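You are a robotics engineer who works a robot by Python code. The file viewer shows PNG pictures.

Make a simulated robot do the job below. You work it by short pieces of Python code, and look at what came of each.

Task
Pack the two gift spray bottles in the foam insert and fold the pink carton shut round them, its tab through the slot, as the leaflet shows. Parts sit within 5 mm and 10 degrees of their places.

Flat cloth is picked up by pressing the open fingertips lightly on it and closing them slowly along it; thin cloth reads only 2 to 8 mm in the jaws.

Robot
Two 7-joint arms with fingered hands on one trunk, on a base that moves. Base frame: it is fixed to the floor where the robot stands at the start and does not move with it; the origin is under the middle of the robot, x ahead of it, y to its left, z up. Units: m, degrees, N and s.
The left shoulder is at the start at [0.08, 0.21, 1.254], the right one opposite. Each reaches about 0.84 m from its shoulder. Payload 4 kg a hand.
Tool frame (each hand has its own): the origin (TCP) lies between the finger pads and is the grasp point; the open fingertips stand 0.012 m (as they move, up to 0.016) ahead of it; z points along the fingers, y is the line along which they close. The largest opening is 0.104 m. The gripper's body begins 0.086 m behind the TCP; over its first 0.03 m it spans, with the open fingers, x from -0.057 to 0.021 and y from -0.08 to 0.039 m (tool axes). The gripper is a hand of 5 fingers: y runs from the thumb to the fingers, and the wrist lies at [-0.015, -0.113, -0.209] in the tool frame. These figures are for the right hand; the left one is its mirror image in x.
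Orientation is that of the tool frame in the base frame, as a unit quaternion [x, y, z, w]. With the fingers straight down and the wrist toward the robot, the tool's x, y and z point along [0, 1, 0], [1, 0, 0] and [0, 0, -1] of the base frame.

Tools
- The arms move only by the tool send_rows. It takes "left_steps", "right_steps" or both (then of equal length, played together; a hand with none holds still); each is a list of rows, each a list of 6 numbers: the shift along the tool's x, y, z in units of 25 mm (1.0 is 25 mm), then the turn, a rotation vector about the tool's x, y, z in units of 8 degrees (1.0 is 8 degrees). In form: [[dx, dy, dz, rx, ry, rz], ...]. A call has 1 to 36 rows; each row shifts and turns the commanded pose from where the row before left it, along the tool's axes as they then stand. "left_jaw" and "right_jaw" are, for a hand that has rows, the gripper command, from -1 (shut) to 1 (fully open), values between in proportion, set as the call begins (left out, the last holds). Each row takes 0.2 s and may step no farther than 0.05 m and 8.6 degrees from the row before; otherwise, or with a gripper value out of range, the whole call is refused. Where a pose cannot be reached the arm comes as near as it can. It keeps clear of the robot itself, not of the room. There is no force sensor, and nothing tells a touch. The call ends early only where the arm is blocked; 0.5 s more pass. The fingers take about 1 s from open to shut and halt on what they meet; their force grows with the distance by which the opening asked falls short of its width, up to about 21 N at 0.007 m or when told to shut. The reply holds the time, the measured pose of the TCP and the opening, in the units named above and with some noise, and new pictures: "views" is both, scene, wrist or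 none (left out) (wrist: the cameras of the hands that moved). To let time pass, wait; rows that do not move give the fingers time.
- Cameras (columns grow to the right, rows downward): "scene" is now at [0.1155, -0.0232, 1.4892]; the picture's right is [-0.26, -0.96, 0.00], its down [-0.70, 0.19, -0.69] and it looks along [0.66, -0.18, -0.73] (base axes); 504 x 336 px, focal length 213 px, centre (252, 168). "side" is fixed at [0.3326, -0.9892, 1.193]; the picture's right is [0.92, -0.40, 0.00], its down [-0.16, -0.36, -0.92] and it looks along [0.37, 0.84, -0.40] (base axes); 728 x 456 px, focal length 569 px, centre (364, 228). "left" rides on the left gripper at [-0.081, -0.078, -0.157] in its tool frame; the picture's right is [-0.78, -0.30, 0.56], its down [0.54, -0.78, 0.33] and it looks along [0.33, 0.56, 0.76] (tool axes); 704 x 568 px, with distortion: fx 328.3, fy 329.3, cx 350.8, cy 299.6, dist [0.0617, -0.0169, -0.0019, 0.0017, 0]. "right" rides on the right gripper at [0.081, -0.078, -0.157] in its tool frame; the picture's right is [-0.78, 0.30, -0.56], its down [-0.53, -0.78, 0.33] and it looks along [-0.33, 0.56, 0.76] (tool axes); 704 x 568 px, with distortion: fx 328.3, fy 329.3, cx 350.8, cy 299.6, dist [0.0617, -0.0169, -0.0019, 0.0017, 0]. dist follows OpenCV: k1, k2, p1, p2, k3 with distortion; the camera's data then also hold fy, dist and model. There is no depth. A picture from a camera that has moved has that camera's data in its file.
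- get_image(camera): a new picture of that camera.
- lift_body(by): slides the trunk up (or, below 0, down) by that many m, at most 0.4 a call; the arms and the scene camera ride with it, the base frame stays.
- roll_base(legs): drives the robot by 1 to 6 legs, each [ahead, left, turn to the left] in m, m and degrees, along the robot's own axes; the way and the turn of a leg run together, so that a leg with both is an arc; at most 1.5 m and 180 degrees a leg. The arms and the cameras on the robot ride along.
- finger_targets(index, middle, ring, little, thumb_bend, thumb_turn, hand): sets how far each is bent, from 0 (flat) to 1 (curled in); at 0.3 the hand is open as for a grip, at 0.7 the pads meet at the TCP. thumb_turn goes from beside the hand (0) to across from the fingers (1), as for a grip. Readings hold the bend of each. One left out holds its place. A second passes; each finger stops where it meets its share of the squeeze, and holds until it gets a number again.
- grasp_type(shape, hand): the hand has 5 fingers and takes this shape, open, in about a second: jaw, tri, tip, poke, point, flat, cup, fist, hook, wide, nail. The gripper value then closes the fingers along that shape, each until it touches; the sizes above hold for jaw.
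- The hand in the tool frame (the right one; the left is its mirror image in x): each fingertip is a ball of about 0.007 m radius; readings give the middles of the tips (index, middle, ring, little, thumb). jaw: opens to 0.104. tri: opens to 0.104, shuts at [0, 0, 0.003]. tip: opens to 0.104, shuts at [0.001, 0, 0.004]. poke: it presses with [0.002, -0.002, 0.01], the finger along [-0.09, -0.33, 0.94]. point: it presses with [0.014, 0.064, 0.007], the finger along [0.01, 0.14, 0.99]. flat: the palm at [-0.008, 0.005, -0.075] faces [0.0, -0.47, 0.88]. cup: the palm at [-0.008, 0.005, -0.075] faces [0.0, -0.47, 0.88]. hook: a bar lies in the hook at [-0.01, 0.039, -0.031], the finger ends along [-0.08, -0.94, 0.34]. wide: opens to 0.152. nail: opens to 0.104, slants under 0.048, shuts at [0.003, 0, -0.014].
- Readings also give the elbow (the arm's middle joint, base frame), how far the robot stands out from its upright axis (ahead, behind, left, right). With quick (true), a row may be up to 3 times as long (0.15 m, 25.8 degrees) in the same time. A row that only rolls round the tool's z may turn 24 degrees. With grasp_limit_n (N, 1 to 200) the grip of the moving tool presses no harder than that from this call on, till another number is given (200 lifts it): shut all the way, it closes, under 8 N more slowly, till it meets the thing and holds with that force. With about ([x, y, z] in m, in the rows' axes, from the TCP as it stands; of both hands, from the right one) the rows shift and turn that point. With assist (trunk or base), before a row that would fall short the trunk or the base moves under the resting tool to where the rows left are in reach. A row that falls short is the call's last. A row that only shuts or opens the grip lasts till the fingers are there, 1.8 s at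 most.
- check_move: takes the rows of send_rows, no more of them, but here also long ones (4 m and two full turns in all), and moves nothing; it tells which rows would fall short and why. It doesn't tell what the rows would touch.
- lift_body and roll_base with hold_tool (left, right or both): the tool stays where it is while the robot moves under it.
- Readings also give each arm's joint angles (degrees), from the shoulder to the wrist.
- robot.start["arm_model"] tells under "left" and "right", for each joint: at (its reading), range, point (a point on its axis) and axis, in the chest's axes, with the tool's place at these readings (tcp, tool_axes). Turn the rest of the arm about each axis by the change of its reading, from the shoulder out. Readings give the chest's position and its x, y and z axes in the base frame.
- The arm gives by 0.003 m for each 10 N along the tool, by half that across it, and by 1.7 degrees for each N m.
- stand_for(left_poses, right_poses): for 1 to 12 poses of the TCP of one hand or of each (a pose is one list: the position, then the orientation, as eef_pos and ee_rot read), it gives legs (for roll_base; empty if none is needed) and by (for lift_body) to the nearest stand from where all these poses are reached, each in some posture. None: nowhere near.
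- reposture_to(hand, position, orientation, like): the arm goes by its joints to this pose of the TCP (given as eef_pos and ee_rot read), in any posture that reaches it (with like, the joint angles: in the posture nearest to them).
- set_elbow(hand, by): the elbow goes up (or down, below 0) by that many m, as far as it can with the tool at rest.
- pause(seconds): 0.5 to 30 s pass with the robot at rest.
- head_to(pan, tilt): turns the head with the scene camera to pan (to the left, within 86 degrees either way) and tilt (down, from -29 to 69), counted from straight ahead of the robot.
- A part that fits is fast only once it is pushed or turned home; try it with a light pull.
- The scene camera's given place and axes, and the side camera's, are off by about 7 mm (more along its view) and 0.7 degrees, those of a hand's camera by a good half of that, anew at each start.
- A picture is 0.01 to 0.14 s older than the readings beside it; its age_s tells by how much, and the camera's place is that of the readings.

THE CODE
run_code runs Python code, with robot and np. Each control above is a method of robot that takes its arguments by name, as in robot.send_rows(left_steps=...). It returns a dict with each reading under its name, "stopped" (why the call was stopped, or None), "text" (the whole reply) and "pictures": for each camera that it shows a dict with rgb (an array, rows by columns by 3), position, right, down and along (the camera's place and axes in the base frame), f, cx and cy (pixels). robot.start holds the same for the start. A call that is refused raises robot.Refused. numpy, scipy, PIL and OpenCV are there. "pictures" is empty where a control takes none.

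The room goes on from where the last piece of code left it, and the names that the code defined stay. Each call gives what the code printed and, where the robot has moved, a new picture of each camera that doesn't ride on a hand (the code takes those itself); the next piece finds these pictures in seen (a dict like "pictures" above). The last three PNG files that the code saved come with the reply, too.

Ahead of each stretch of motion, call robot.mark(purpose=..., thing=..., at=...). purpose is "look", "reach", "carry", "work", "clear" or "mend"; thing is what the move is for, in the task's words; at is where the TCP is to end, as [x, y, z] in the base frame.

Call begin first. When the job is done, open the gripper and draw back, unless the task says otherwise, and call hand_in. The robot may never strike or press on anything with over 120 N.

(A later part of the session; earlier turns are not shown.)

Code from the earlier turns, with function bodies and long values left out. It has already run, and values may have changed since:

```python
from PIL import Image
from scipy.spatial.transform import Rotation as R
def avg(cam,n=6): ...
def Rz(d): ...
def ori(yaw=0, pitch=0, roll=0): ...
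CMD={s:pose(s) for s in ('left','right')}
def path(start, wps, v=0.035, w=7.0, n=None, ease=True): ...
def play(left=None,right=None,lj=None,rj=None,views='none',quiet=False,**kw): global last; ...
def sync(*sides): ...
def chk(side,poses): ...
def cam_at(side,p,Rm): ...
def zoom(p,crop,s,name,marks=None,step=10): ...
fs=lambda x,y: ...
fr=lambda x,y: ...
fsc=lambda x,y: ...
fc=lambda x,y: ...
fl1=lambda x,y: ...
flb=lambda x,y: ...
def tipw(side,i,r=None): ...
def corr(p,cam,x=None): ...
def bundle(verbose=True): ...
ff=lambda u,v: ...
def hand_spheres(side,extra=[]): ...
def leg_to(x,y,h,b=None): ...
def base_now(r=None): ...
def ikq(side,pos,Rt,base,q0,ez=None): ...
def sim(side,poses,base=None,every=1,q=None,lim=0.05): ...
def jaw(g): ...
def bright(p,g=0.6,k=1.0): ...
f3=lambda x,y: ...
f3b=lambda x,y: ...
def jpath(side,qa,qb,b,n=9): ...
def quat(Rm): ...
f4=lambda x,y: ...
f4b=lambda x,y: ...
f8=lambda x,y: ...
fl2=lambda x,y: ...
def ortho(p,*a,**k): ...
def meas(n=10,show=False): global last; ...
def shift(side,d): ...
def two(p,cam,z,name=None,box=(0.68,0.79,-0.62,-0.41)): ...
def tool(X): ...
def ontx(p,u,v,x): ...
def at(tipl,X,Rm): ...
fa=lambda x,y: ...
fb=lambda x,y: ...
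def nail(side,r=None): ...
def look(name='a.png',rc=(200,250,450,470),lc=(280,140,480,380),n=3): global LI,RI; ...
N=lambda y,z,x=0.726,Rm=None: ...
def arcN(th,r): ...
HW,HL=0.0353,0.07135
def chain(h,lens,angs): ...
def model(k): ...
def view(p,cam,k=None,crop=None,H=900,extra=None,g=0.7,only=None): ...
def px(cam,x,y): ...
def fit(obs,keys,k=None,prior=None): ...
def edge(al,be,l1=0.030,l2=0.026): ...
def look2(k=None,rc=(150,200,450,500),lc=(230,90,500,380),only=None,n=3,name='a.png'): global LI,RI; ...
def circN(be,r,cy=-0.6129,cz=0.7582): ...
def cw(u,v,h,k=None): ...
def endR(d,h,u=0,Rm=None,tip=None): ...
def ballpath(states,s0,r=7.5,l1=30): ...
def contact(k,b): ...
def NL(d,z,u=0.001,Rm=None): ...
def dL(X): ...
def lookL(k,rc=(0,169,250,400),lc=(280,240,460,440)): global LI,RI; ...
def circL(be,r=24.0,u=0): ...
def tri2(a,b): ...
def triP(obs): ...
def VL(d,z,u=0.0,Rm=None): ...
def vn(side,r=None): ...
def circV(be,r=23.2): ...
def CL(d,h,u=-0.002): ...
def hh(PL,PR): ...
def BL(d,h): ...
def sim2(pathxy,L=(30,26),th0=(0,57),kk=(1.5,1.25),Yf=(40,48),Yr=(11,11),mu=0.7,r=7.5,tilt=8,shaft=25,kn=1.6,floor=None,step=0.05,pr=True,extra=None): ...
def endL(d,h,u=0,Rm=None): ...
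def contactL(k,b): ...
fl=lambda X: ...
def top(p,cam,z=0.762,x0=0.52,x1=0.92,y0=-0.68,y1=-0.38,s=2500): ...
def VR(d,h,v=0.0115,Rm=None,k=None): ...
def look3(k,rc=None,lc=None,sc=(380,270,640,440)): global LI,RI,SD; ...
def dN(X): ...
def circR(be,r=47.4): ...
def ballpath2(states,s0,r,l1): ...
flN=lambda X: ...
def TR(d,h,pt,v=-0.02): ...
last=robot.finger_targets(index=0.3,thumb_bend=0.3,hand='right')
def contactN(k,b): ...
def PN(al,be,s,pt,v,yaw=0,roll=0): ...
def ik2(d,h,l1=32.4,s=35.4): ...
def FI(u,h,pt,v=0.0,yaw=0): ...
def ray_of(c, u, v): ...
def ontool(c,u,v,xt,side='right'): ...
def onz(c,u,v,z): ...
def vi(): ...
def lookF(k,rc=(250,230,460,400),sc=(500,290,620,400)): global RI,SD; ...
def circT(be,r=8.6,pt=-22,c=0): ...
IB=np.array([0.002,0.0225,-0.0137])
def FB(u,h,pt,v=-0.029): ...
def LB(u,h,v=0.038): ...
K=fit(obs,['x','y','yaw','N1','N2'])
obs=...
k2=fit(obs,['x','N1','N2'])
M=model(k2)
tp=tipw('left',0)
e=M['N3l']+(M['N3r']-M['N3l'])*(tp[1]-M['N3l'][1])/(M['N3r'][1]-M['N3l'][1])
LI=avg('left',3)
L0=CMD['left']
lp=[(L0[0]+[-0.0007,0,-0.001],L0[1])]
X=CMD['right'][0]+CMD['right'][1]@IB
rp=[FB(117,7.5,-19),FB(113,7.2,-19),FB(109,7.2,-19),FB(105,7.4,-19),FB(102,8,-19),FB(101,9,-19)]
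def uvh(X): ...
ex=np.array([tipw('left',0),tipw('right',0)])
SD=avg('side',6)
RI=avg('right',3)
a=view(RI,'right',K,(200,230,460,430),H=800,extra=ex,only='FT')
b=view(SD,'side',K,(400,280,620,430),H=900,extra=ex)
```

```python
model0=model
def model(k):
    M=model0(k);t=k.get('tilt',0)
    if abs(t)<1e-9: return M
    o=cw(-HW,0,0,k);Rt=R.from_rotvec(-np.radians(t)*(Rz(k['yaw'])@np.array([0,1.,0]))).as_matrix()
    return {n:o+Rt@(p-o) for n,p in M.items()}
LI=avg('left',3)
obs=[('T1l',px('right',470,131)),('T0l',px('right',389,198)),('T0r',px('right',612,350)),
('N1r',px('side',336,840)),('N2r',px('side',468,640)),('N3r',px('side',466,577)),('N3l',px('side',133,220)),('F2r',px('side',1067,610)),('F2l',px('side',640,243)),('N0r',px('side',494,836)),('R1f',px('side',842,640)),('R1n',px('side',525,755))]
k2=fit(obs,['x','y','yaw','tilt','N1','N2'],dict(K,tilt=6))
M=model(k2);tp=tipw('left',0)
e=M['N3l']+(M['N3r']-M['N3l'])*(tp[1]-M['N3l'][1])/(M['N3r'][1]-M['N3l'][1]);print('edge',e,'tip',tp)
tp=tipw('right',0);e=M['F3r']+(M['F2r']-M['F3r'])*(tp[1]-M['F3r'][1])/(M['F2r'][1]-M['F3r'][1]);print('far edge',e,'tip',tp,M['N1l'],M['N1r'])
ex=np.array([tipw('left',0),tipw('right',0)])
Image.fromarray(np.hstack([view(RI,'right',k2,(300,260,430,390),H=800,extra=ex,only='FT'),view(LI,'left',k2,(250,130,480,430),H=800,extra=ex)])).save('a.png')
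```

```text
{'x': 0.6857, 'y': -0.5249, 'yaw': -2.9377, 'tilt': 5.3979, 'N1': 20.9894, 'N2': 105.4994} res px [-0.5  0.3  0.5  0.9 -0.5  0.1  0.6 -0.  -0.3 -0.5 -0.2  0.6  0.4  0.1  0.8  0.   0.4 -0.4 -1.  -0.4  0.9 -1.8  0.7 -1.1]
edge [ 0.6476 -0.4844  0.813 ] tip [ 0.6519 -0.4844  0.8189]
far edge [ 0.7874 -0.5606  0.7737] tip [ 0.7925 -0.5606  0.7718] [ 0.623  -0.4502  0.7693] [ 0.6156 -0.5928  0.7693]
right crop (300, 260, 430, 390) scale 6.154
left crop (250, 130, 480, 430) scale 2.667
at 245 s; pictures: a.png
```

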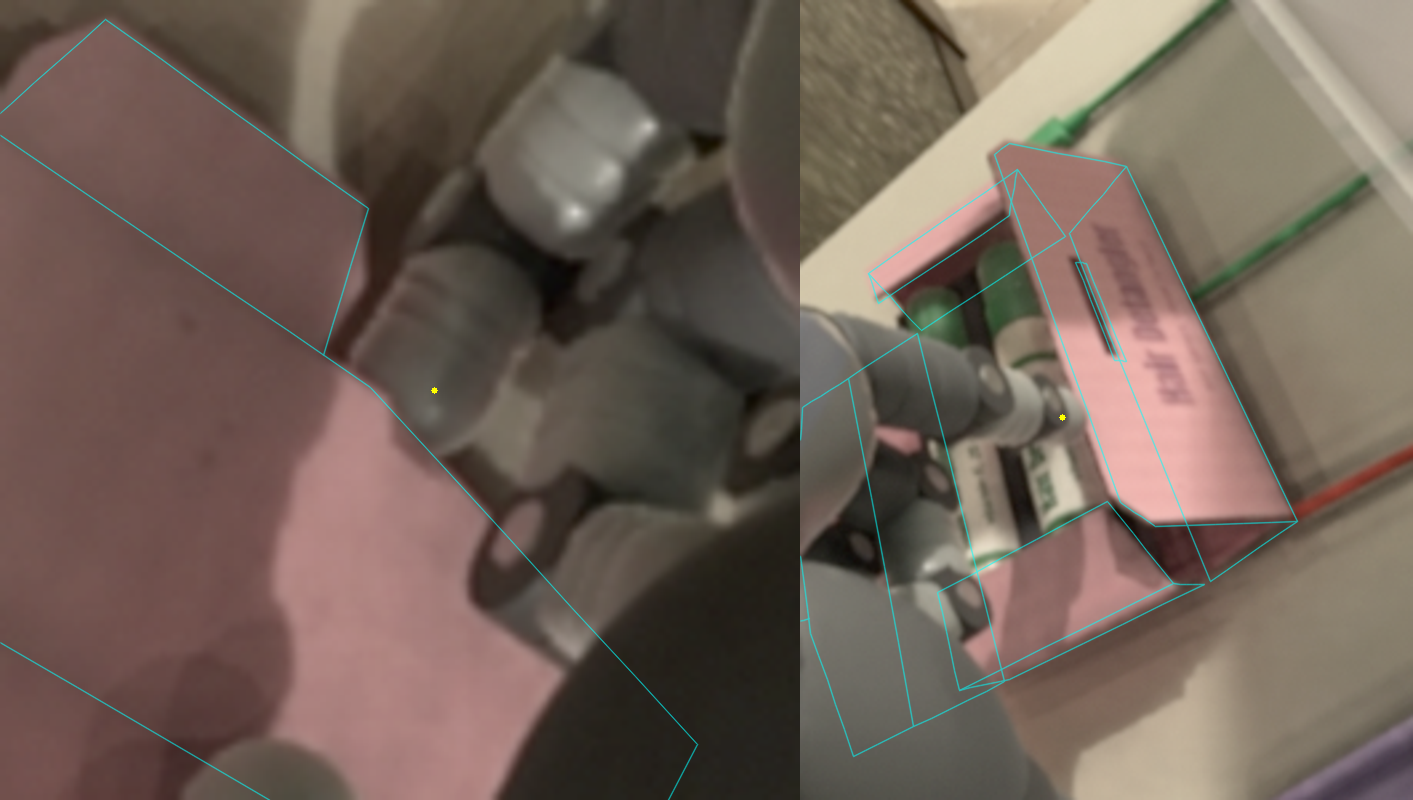

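```python
K.update(x=k2['x'],y=k2['y'],yaw=k2['yaw'])
u0,v0,_=uvh(CMD['right'][0]+CMD['right'][1]@IB);print(u0,v0)
vF=float(v0)*1e-3
L0=CMD['left']
lp=[(L0[0]+[-0.001,0,-0.0004],L0[1]),(L0[0]+[-0.0022,0,-0.0009],L0[1])]
rp=[FB(u0+0.5,7,-18,vF),FB(u0+0.5,5.3,-18,vF),FB(u0-0.5,5.3,-18,vF),FB(104,5.4,-18,vF),FB(101,5.8,-18,vF),FB(99.5,7.5,-18,vF)]
play(left=lp,right=rp)
print(last['right_fingertips'][0],uvh(tipw('right',0)))
ex=np.array([tipw('left',0),tipw('right',0)])
SD=avg('side',6);RI=avg('right',3)
a=view(RI,'right',k2,(200,230,460,430),H=800,extra=ex,only='FT');b=view(SD,'side',k2,(390,280,620,430),H=900,extra=ex)
Image.fromarray(a).save('a.png');Image.fromarray(b).save('b.png')
```

```text
107.7 -30.1
t 246.6 stopped None
left [ 0.6622 -0.43    0.8237] err [-0.2  0.9  0.8] [-0.1 -0.  -0. ] gap 0.0985 q [-19.1, 32.4, -12.1, 70.1, 37.6, -84.0, -59.9]
right [ 0.7589 -0.5612  0.7614] err [ 1.  -0.4 -0.6] [ 0.  -0.3  0.1] gap 0.0296 q [32.4, 33.3, -47.8, 69.9, 18.3, -74.7, 17.3]
[0.0015, 0.0223, -0.0131] [100.2 -31.    6.5]
right crop (200, 230, 460, 430) scale 4.0
side crop (390, 280, 620, 430) scale 6.0
at 247 s; pictures: scene, side, a.png, b.png
```

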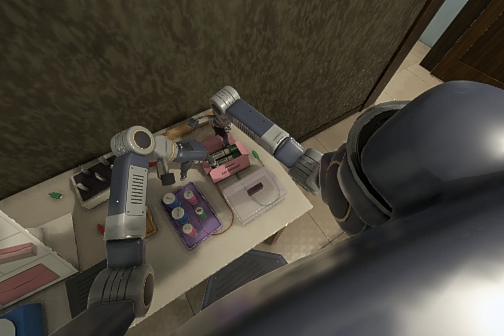

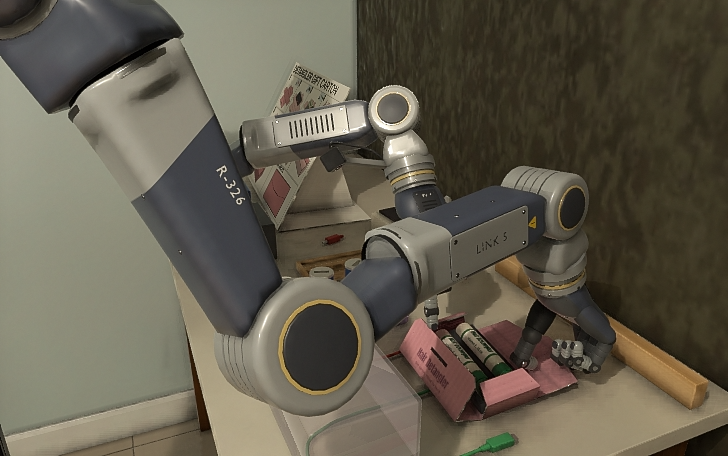

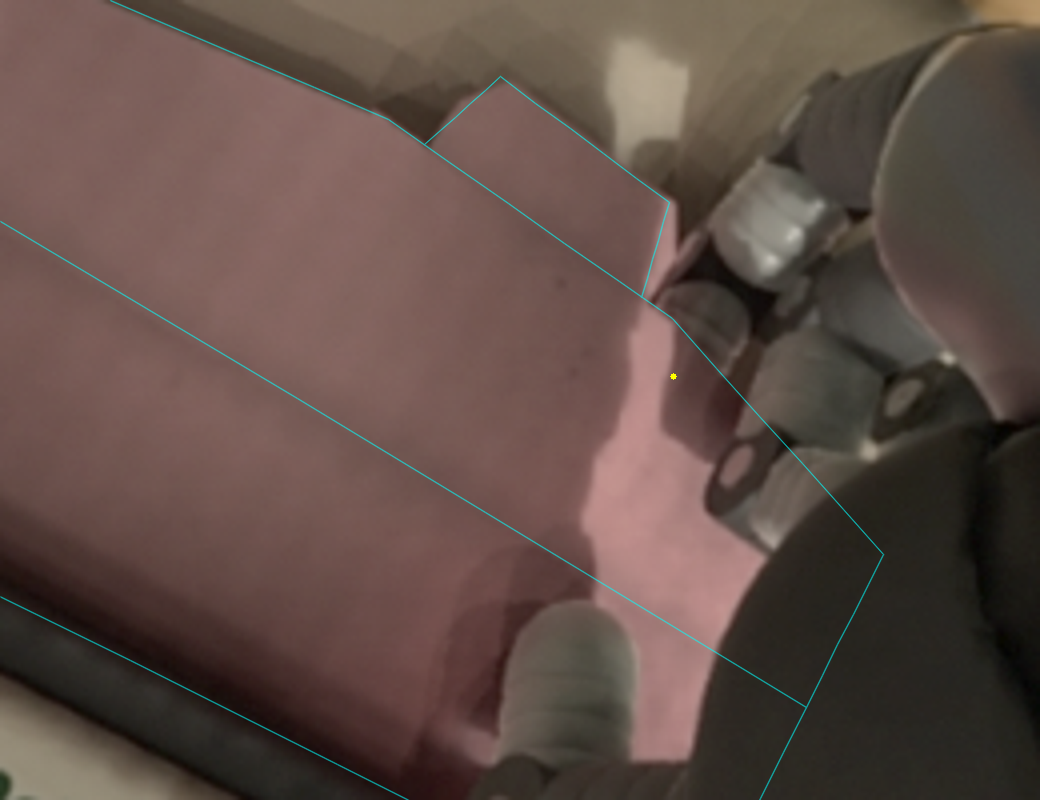

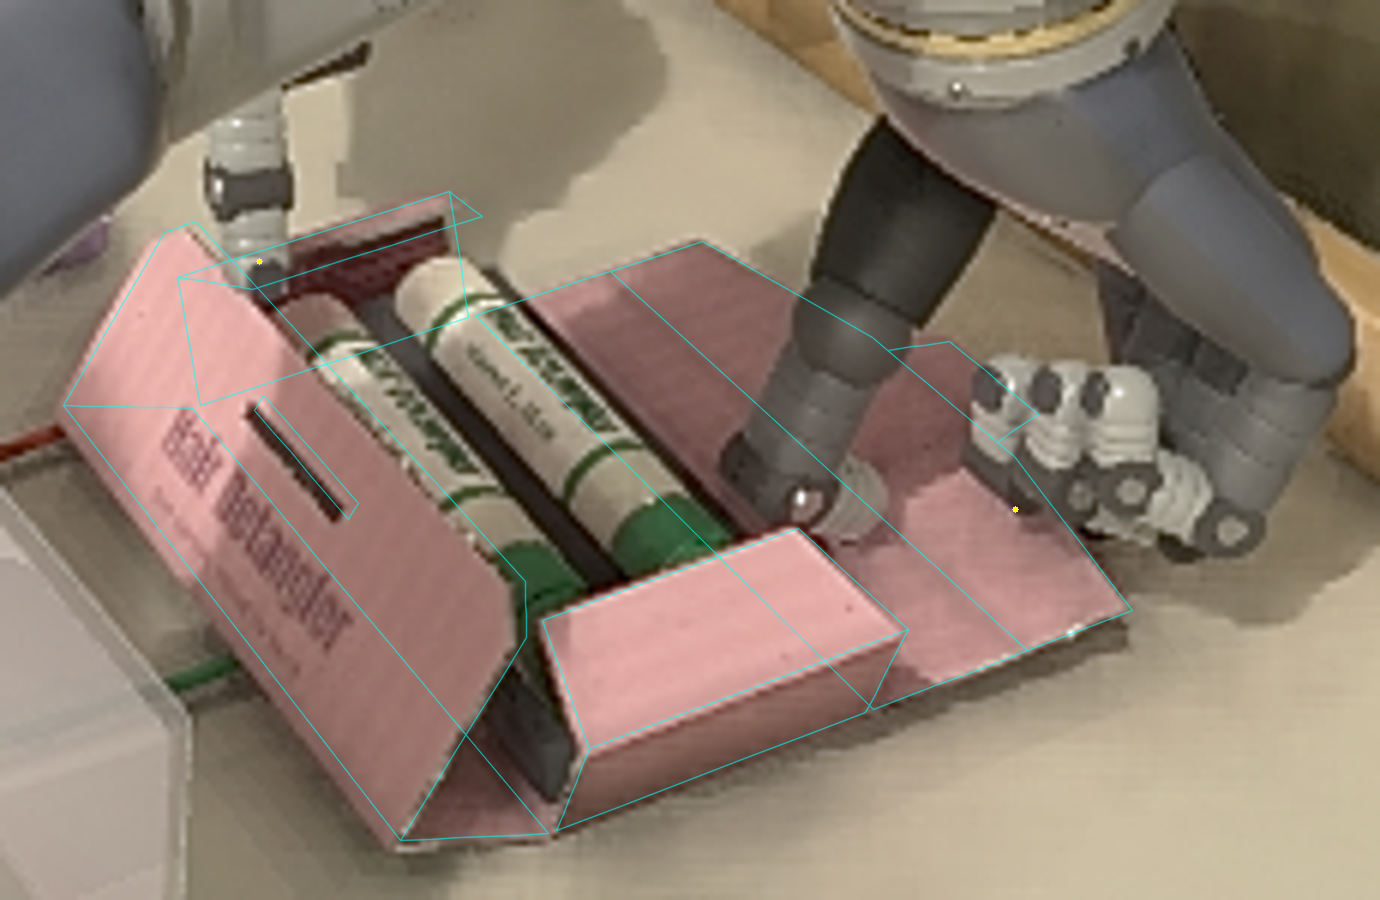

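```python
TL=np.array([-0.0142,0.0538,0.0049])
def LB(u,h,v=0.036): return at(TL,cw(u*1e-3,v,h*1e-3),ori(-90,-1.5,0))
L0=CMD['left']
W=[(L0[0]+[-0.0005,0,0.007],L0[1]),(L0[0]+[0.006,0,0.013],L0[1]),LB(-8,62),LB(4,41)]
lp=path(L0,W,n=7)
print([hh(a,CMD['right'])[0] for a in lp])
robot.mark(purpose='reach',thing='foam insert: hold down',at=[float(x) for x in LB(4,20)[0]])
play(left=lp)
print(last['left_fingertips'][0],uvh(tipw('left',0)),uvh(tipw('right',0)))
k2.update(N1=28,N2=87)
ex=np.array([tipw('left',0),tipw('right',0)])
LI=avg('left',3);SD=avg('side',6);RI=avg('right',3)
a=view(RI,'right',k2,(100,230,460,568),H=850,extra=ex,only='FT');b=view(SD,'side',k2,(390,280,620,430),H=900,extra=ex)
Image.fromarray(np.hstack([a,view(LI,'left',k2,(230,110,480,430),H=850,extra=ex)])).save('a.png');Image.fromarray(b).save('b.png');print(a.shape)
```

```text
[np.float64(0.0111), np.float64(0.0027), np.float64(-0.0028), np.float64(-0.0029), np.float64(0.0036), np.float64(0.0118), np.float64(0.0151)]
t 248.4 stopped None
left [ 0.7055 -0.4354  0.8098] err [-0.3  0.1  1.9] [-0.   0.  -0.2] gap 0.0981 q [-19.3, 40.0, -11.3, 55.4, 39.2, -79.1, -65.5]
[-0.013, 0.0538, 0.0049] [ 4.7 36.2 42.9] [ 99.8 -30.7   7.8]
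right crop (100, 230, 460, 568) scale 2.515
side crop (390, 280, 620, 430) scale 6.0
left crop (230, 110, 480, 430) scale 2.656
(850, 905, 3)
at 248 s; pictures: scene, side, a.png, b.png
```

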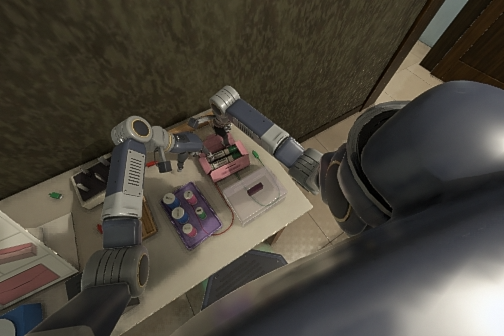

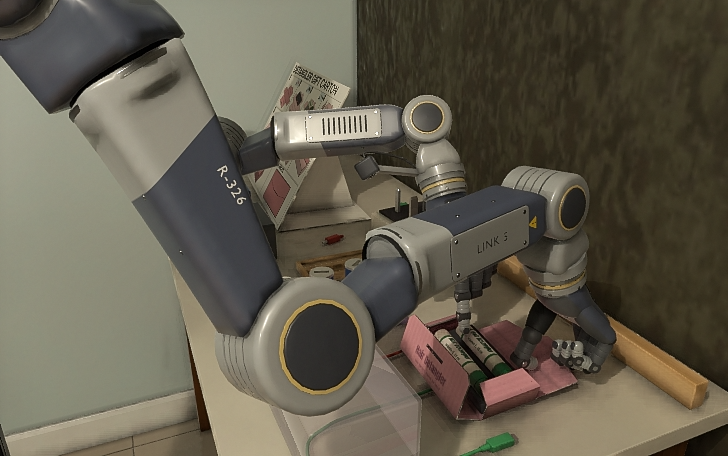

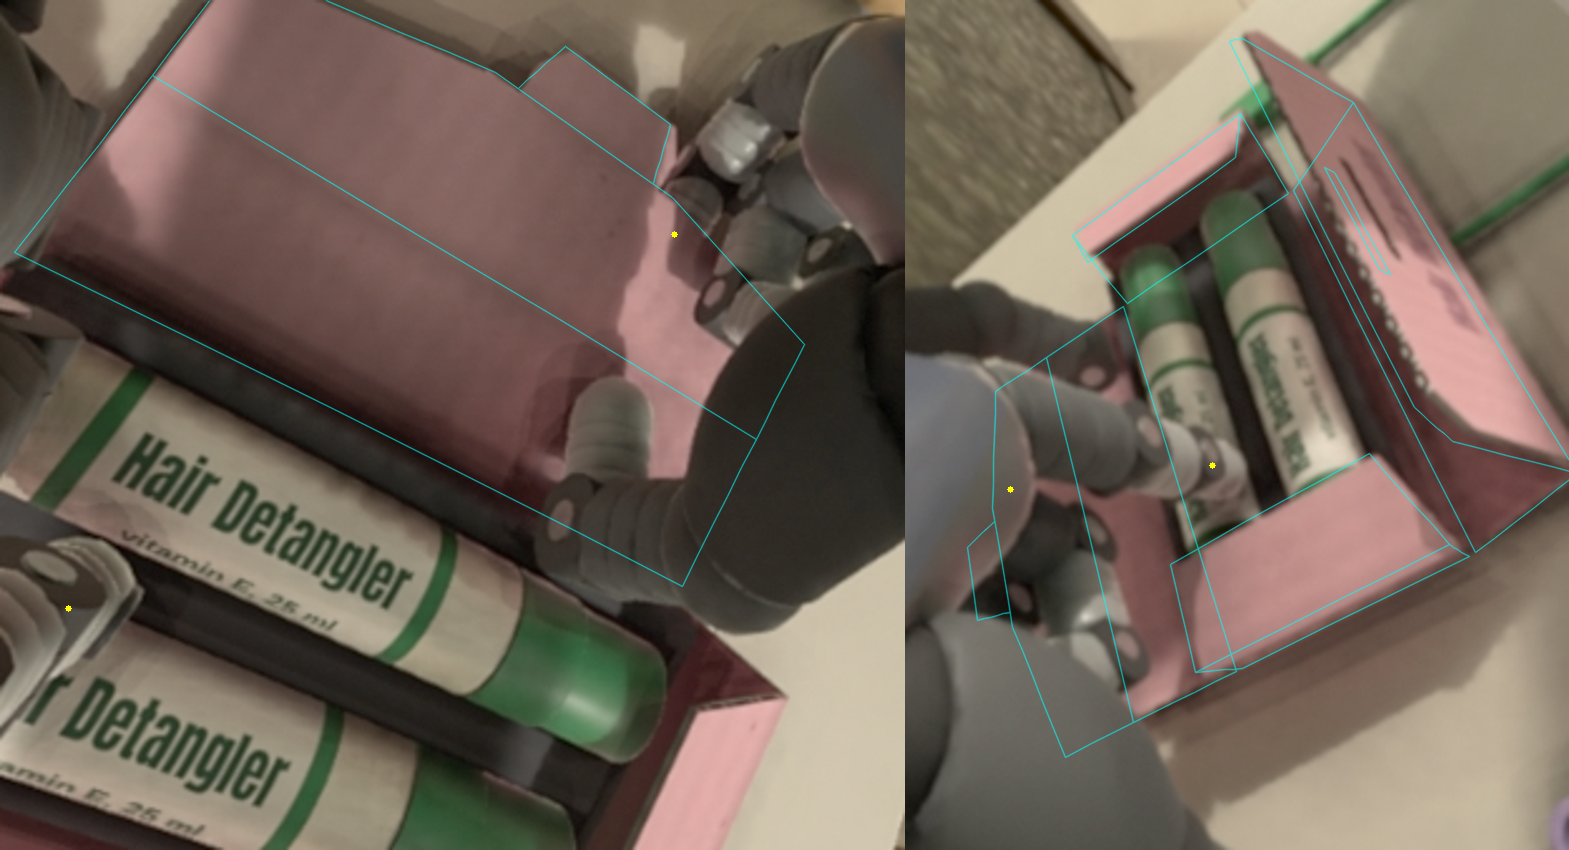

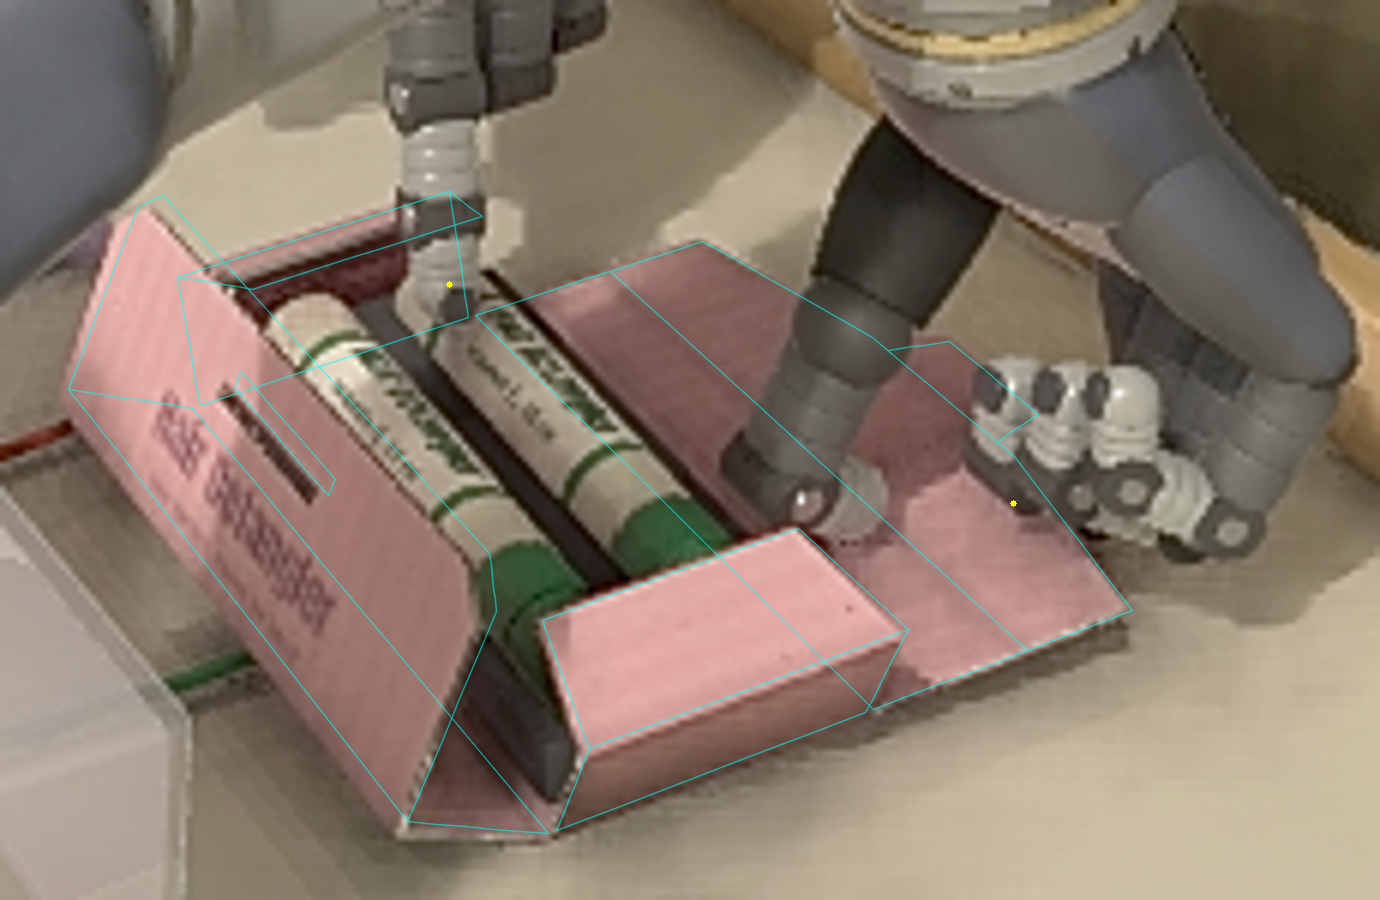

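```python
def axis_pt(cam,a,b,z):
    c,u1,v1=px(cam,*a);_,u2,v2=px(cam,*b);o,d1=ray_of(c,u1,v1);_,d2=ray_of(c,u2,v2);d=d1+d2;return o+d*(z-o[2])/d[2]
for a,b in [((145,372),(38,505)),((452,533),(385,660)),((523,572),(468,694))]:
    print('far bottle (right cam)',uvh(axis_pt('right',a,b,0.7817)))
for a,b in [((1222-905,292),(1283-905,268)),((1240-905,335),(1303-905,307))]:
    print('near bottle (left cam)',uvh(axis_pt('left',a,b,0.7789)))
for a,b in [((1138-905,345),(1192-905,322)),((1150-905,385),(1205-905,362))]:
    print('far bottle (left cam)',uvh(axis_pt('left',a,b,0.7817)))
obs=[('N1r',px('side',400,833)),('N2r',px('side',475,622)),('N3r',px('side',468,566)),('N3l',px('side',143,205)),('F2r',px('side',1130,611)),('F2l',px('side',700,243)),('N0r',px('side',552,836)),('N3r',px('left',1243-905,34)),('N3l',px('left',1428-905,400)),('N2l',px('left',1468-905,430)),('T1l',px('right',566,47))]
k2=fit(obs,['x','y','yaw','tilt','N1','N2'],k2)
```

```text
far bottle (right cam) [18.6 45.6 21.1]
far bottle (right cam) [ 16.3 -12.6  21.1]
far bottle (right cam) [ 15.9 -29.   21.1]
near bottle (left cam) [-16.  -31.3  18.3]
near bottle (left cam) [-16.4 -13.6  18.3]
far bottle (left cam) [ 15.9 -32.8  21.1]
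far bottle (left cam) [ 16.2 -16.1  21.1]
{'x': 0.6854, 'y': -0.5253, 'yaw': -2.9956, 'tilt': 5.4155, 'N1': 24.2991, 'N2': 87.6929} res px [ 0.4 -0.   0.9  0.   0.6 -0.3  0.8 -0.3  0.4  0.2  0.5 -0.2 -0.8 -0.1 -0.5 -0.3  1.4 -0.7  0.1  1.3  0.1  0.4]
at 248 s; pictures: none, as the robot has not moved
```

```python
K=dict(k2,tilt=0)
def fball(al,be,s,r=7.5):
    a,f=np.radians(al),np.radians(al+be)
    return 35.3+35*np.cos(a)+s*np.cos(f)+r*np.sin(f),35*np.sin(a)+s*np.sin(f)-r*np.cos(f)
Lh=LB(4,17)
for st in [(7,8,31.5),(15,16,31),(22,25,30),(27,34,29),(24,55,28),(19,75,28),(12,100,28),(5,122,28)]:
    u,h=fball(*st);P_=FB(u,h,-18,vF);print(st,round(u,1),round(h,1),hh(Lh,P_)[0],hh(Lh,P_)[1],hh(Lh,P_)[3])
print(hh(Lh,CMD['right']))
```

```text
(7, 8, 31.5) 102.4 5.2 0.029 [ 0.015 -0.045 -0.125] [ 0.081 -0.078 -0.157]
(15, 16, 31) 99.5 18.6 0.0326 [ 0.015 -0.045 -0.125] [ 0.081 -0.078 -0.157]
(22, 25, 30) 93.7 29.9 0.0366 [ 0.015 -0.045 -0.125] [ 0.081 -0.078 -0.157]
(27, 34, 29) 87.1 37.6 0.0399 [ 0.015 -0.045 -0.125] [ 0.081 -0.078 -0.157]
(24, 55, 28) 80.0 40.3 0.0411 [ 0.015 -0.045 -0.125] [ 0.081 -0.078 -0.157]
(19, 75, 28) 73.9 39.8 0.041 [ 0.015 -0.045 -0.125] [ 0.081 -0.078 -0.157]
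(12, 100, 28) 66.0 36.0 0.0396 [ 0.015 -0.045 -0.125] [ 0.081 -0.078 -0.157]
(5, 122, 28) 59.3 29.9 0.0376 [ 0.015 -0.045 -0.125] [ 0.081 -0.078 -0.157]
(np.float64(0.0285), array([ 0.015, -0.045, -0.125]), np.float64(0.036), array([ 0.081, -0.078, -0.157]), np.float64(0.025))
at 248 s; pictures: none, as the robot has not moved
```

```python
lp=path(CMD['left'],[LB(2.5,26),LB(3.8,17.2)],n=5)
R0=CMD['right']
W=[FB(*fball(*st),-18,vF) for st in [(13,14,30.5),(21,24,30),(26,34,29)]]
rp=[R0]*4+path(R0,W,n=6)
robot.mark(purpose='work',thing='pink carton: fold the tab lid',at=[float(x) for x in FB(59.3,29.9,-18,vF)[0]])
play(left=lp,right=rp)
print(last['left_fingertips'][0],uvh(tipw('left',0)),uvh(tipw('right',0)))
k=dict(K,F1=26,F2=34)
ex=np.array([tipw('left',0),tipw('right',0)])
SD=avg('side',6);RI=avg('right',3)
a=view(RI,'right',k,(100,180,460,500),H=850,extra=ex,only='FT');b=view(SD,'side',k,(390,280,620,430),H=900,extra=ex)
Image.fromarray(a).save('a.png');Image.fromarray(b).save('b.png')
```

```text
t 250.7 stopped None
left [ 0.7037 -0.4364  0.7883] err [-1.6 -0.5  4.2] [-0.7  0.  -0.3] gap 0.0988 q [-19.5, 39.4, -11.0, 52.4, 40.2, -76.0, -68.1]
right [ 0.7452 -0.5601  0.7917] err [-0.6  0.5  0.5] [-0.  -0.2  0.2] gap 0.0304 q [35.2, 33.2, -49.1, 77.2, 18.7, -81.1, 18.1]
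[-0.0135, 0.0532, 0.005] [ 2.6 36.  22. ] [ 87.4 -29.2  37.9]
right crop (100, 180, 460, 500) scale 2.656
side crop (390, 280, 620, 430) scale 6.0
at 251 s; pictures: scene, side, a.png, b.png
```

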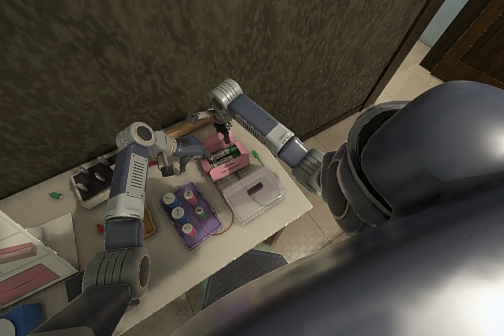

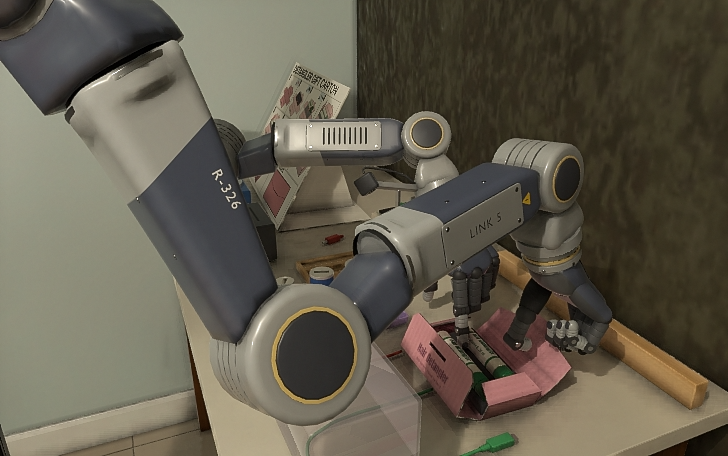

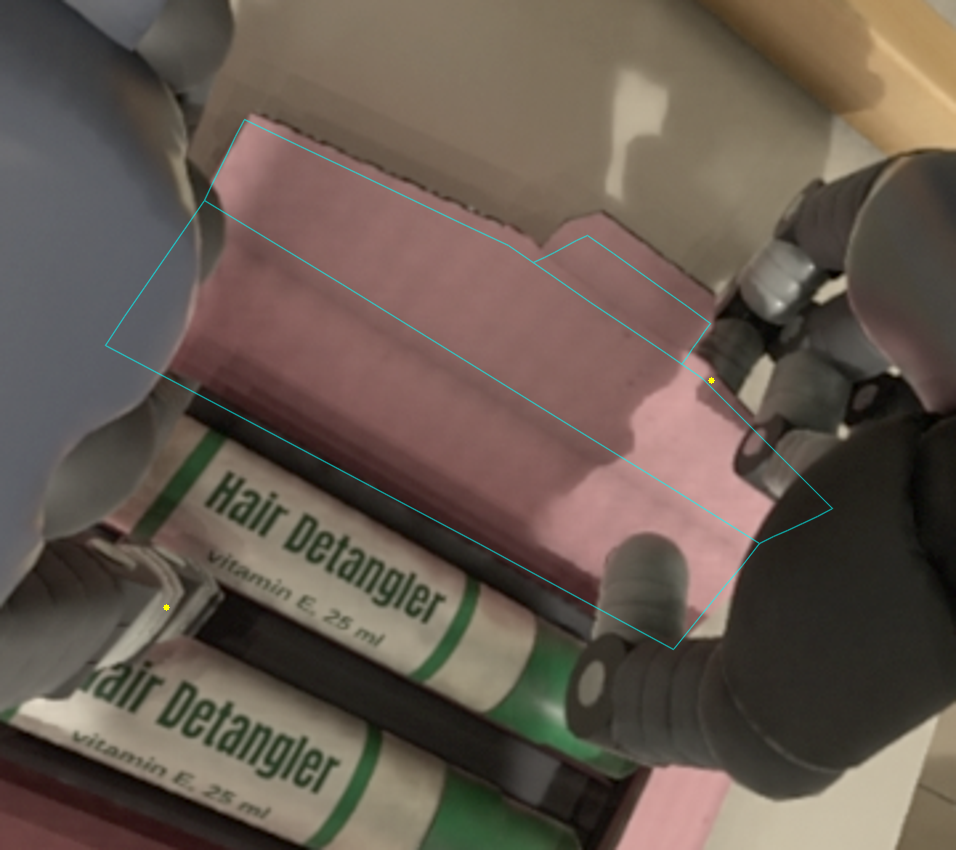

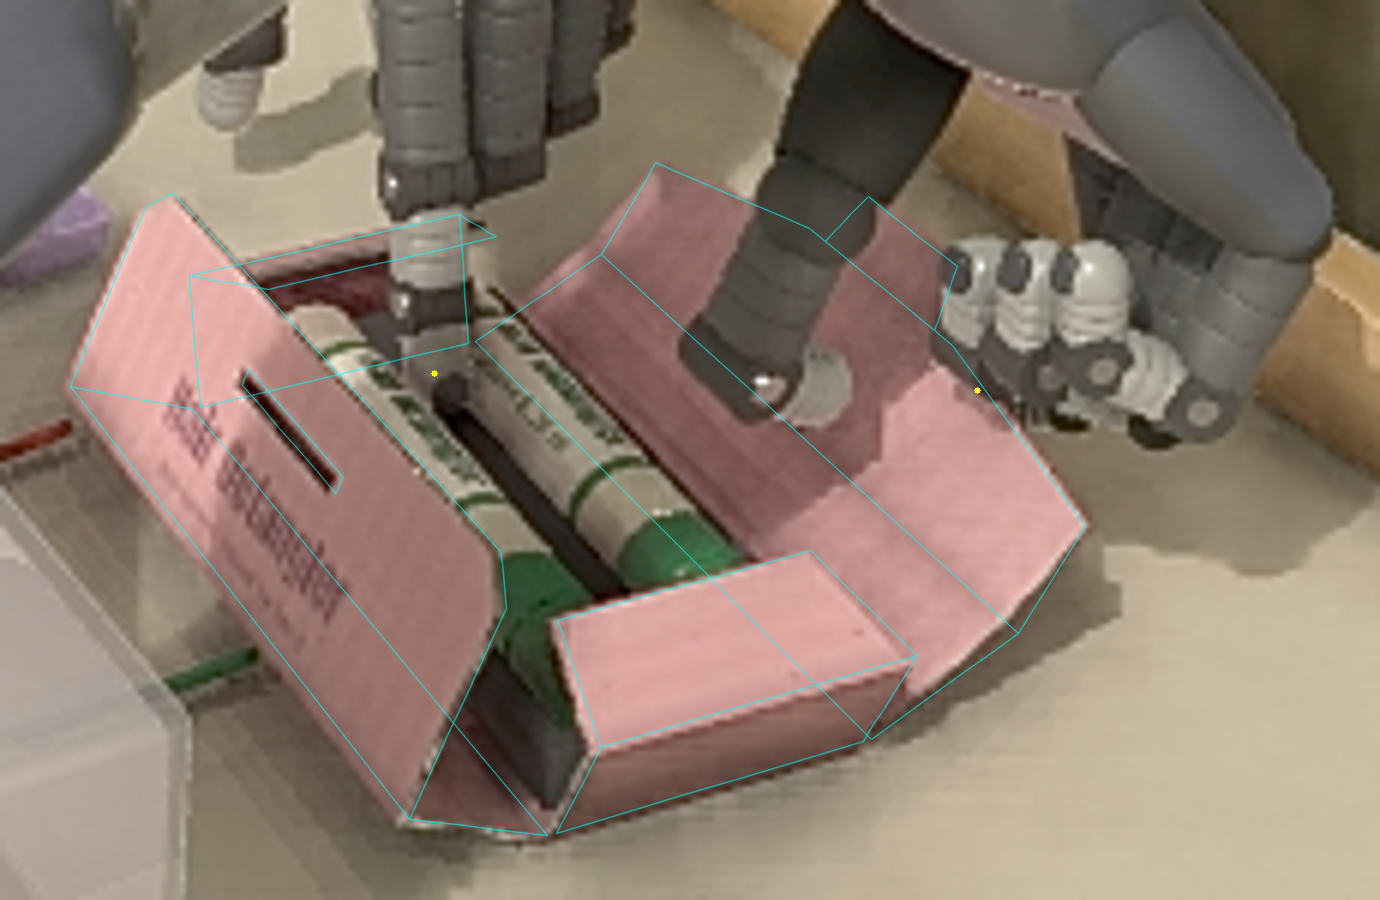

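```python
obs=[('F1r',px('side',1000,617)),('F2r',px('side',1086,525)),('F2l',px('side',660,165)),('T1l',px('side',868,200)),('F2l',px('right',252,114)),('T1l',px('right',603,211)),('T0l',px('right',541,245)),('N0r',px('side',545,838)),('N1r',px('side',402,822)),('R1f',px('side',914,657)),('R1n',px('side',595,750))]
k=fit(obs,['x','y','yaw','F1','F2','F3'],k)
def conF(k,b=None):
    b=tipw('right',0) if b is None else b
    q=Rz(-k['yaw'])@(b-[k['x'],k['y'],k['z']])*1e3
    a,f=np.radians(k['F1']),np.radians(k['F1']+k['F2']);d=np.array([q[0]-35.3-35*np.cos(a),q[2]-35*np.sin(a)])
    se=35.2-max(0,abs(q[1])-23.5)/47.85*10.7
    return 'ball',q.round(1),'s',round(d@[np.cos(f),np.sin(f)],1),'n',round(d@[np.sin(f),-np.cos(f)],1),'edge s',round(se,1)
print(conF(k))
```

```text
{'x': 0.6841, 'y': -0.5255, 'yaw': -3.005, 'F1': 36.7717, 'F2': 4.6606, 'F3': 11.6351} res px [ 0.4 -0.2  1.2 -0.4  0.3 -0.9  3.4  0.3 -0.5 -0.6 -1.8  1.   0.7  0.6 -0.5  0.   0.2 -0.1 -0.4  0.2  0.2 -0.1]
('ball', array([ 88.7, -28.9,  37.9]), 's', np.float64(30.2), 'n', np.float64(4.1), 'edge s', np.float64(34.0))
at 251 s; pictures: none, as the robot has not moved
```

```python
SD=avg('side',8);RI=avg('right',4)
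a=view(RI,'right',k,(170,200,430,430),H=900,extra=ex,only='FT',g=0.8);b=view(SD,'side',k,(480,295,610,410),H=920,extra=ex,only='FT',g=0.8)
Image.fromarray(a).save('a.png');Image.fromarray(b).save('b.png')
```

```text
right crop (170, 200, 430, 430) scale 3.913
side crop (480, 295, 610, 410) scale 8.0
at 251 s; pictures: a.png, b.png
```

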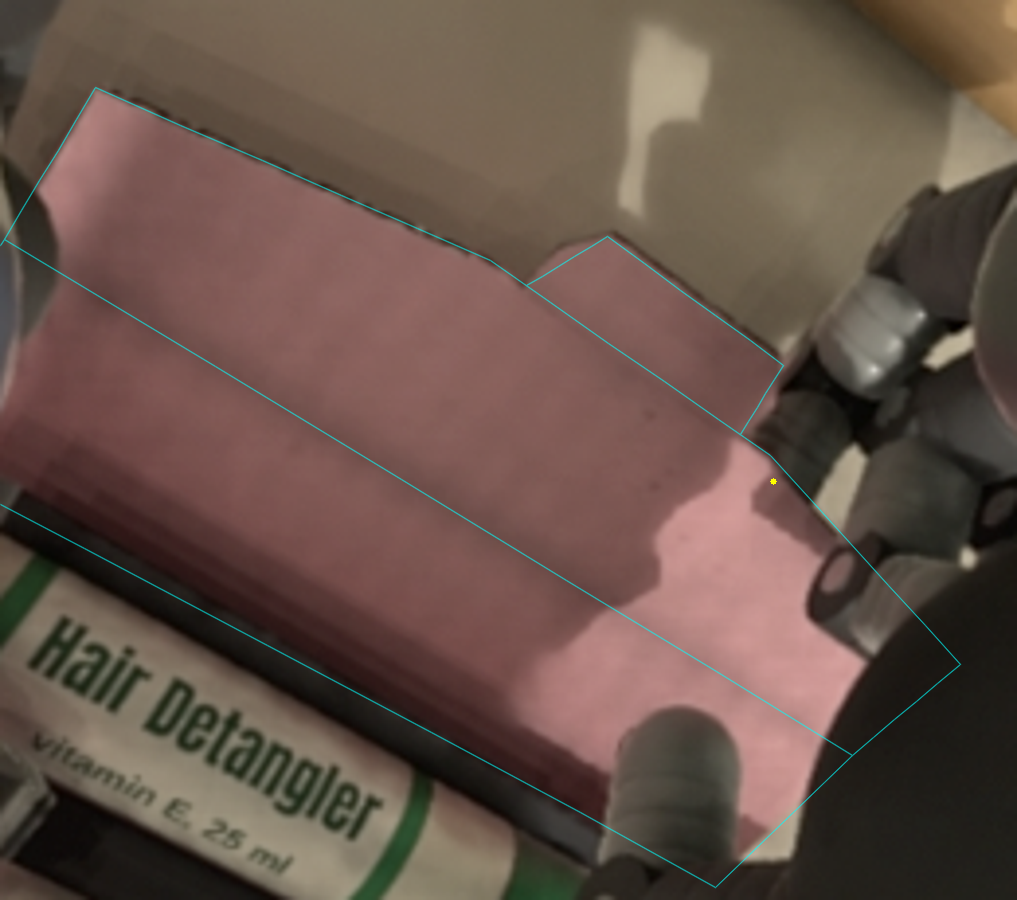

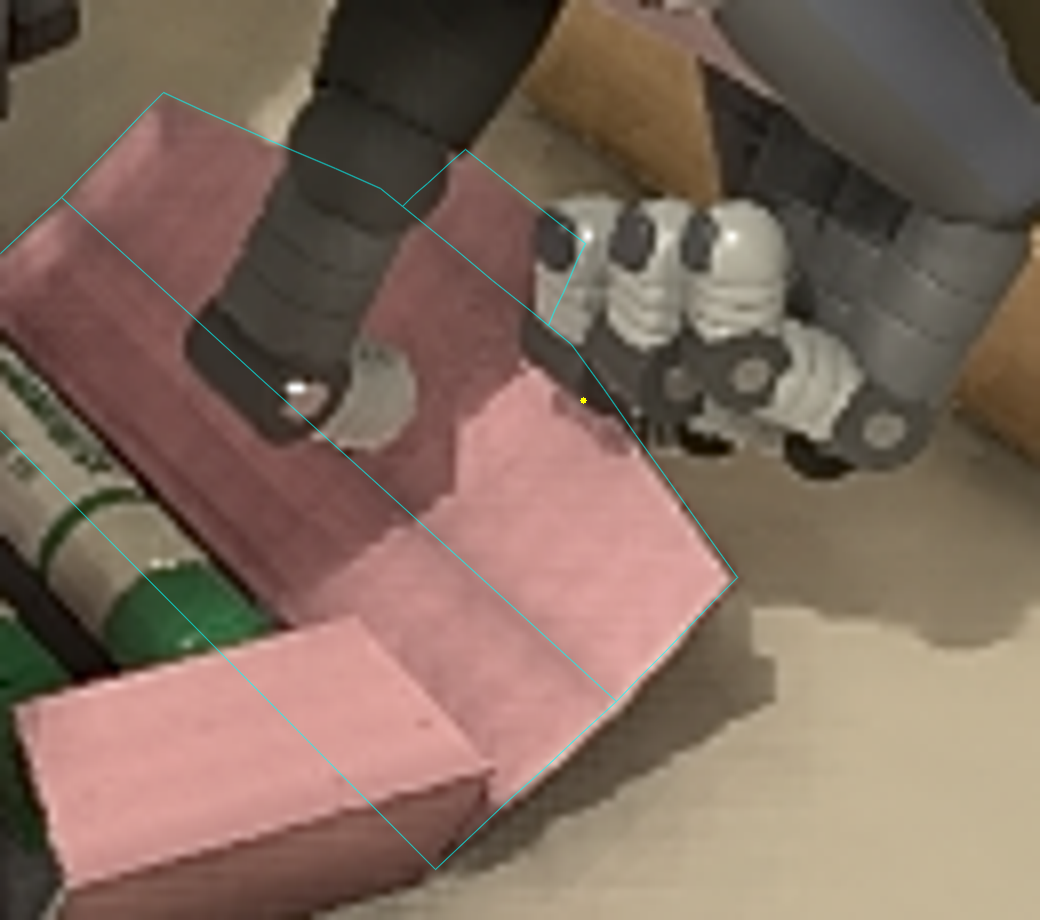

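```python
obs=[('F2l',px('right',98,88)),('T1l',px('right',612,233)),('T0l',px('right',527,287)),('F2r',px('side',733,577)),('F2l',px('side',163,100)),('T1l',px('side',465,153)),('R1f',px('side',492,768)),('R1n',px('side',66,888))]
for keys in (['x','y','yaw','F1','F2'],['F1','F2'],['F1','F2','F3']):
    kk=fit(obs,keys,dict(k,F3=0,x=0.6845));print(conF(kk))
print(uvh(tipw('right',1)),last['right_fingertips'])
```

```text
{'x': 0.6839, 'y': -0.5254, 'yaw': -3.3104, 'F1': 34.9334, 'F2': 8.8222} res px [ 0.1  0.2 -0.4 -0.  -0.1  0.6  0.2  0.4  0.1 -0.7  0.8  0.4 -0.  -1.1  0.4 -1.1]
('ball', array([ 89.1, -28.6,  37.9]), 's', np.float64(30.5), 'n', np.float64(4.5), 'edge s', np.float64(34.1))
{'F1': 33.1734, 'F2': 12.9877} res px [-0.5 -0.4 -1.  -0.2 -0.6  0.   0.6  0.1  0.  -0.8  0.4 -0.1  0.7 -1.4  1.4 -1.2]
('ball', array([ 88.3, -28.9,  37.9]), 's', np.float64(30.0), 'n', np.float64(4.2), 'edge s', np.float64(34.0))
{'F1': 33.5174, 'F2': 12.1838, 'F3': 1.5842} res px [-0.4 -0.4 -1.  -0.1 -0.5 -0.1  0.7  0.1  0.1 -0.8  0.4 -0.2  0.7 -1.4  1.4 -1.2]
('ball', array([ 88.3, -28.9,  37.9]), 's', np.float64(30.0), 'n', np.float64(4.1), 'edge s', np.float64(34.0))
[ 73.2 -40.4  76.6] [[0.0023, 0.0226, -0.0144], [-0.0088, -0.0028, -0.0469], [-0.0246, -0.0066, -0.0542], [-0.0363, -0.0085, -0.0618], [0.0021, -0.0221, -0.0152]]
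at 251 s; pictures: none, as the robot has not moved
```

```python
K.update(x=0.684,y=-0.5254,yaw=-3.2)
vF=float(uvh(CMD['right'][0]+CMD['right'][1]@IB)[1])*1e-3;print(vF,uvh(CMD['right'][0]+CMD['right'][1]@IB))
def Eg(al,be,s=34.0):
    a,f=np.radians(al),np.radians(al+be);return np.array([35.3+35*np.cos(a)+s*np.cos(f),35*np.sin(a)+s*np.sin(f)])
def eball(al,be,d,r=6.8): return Eg(al,be)+r*np.array([np.cos(np.radians(d-180)),np.sin(np.radians(d-180))])+[0,1.7]
st=[(34,13,146),(34,16,162),(34,20,177),(34,25,188),(34,31,197),(35,38,203)]
B=[eball(*s) for s in st];print(np.round(B,1))
rp=[FB(u,h,-18,vF) for u,h in B]
play(right=rp)
print(last['left_fingertips'][0],uvh(tipw('left',0)),uvh(tipw('right',0)))
k=dict(K,F1=35,F2=36,F3=0)
def lookG(k):
    global SD,RI
    ex=np.array([tipw('right',0)]);SD=avg('side',6);RI=avg('right',3)
    a=view(RI,'right',k,(170,200,430,430),H=900,extra=ex,only='FT',g=0.8);b=view(SD,'side',k,(460,285,610,410),H=900,extra=ex,only='FT',g=0.8)
    Image.fromarray(a).save('a.png');Image.fromarray(b).save('b.png')
lookG(k)
```

```text
-0.0296 [ 89.3 -29.6  36.7]
[[93.1 42.3]
 [92.6 45.2]
 [91.1 48.4]
 [88.6 51.4]
 [85.2 54.1]
 [80.2 56.9]]
t 252.3 stopped None
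right [ 0.7355 -0.5604  0.8124] err [-1.2 -0.4  0.9] [-0.1 -0.2 -0.2] gap 0.0303 q [36.0, 32.8, -48.6, 82.0, 18.4, -85.4, 18.8]
[-0.0156, 0.0543, 0.004] [ 1.3 35.  23. ] [ 78.4 -29.9  58.4]
right crop (170, 200, 430, 430) scale 3.913
side crop (460, 285, 610, 410) scale 7.2
at 252 s; pictures: scene, side, a.png, b.png
```

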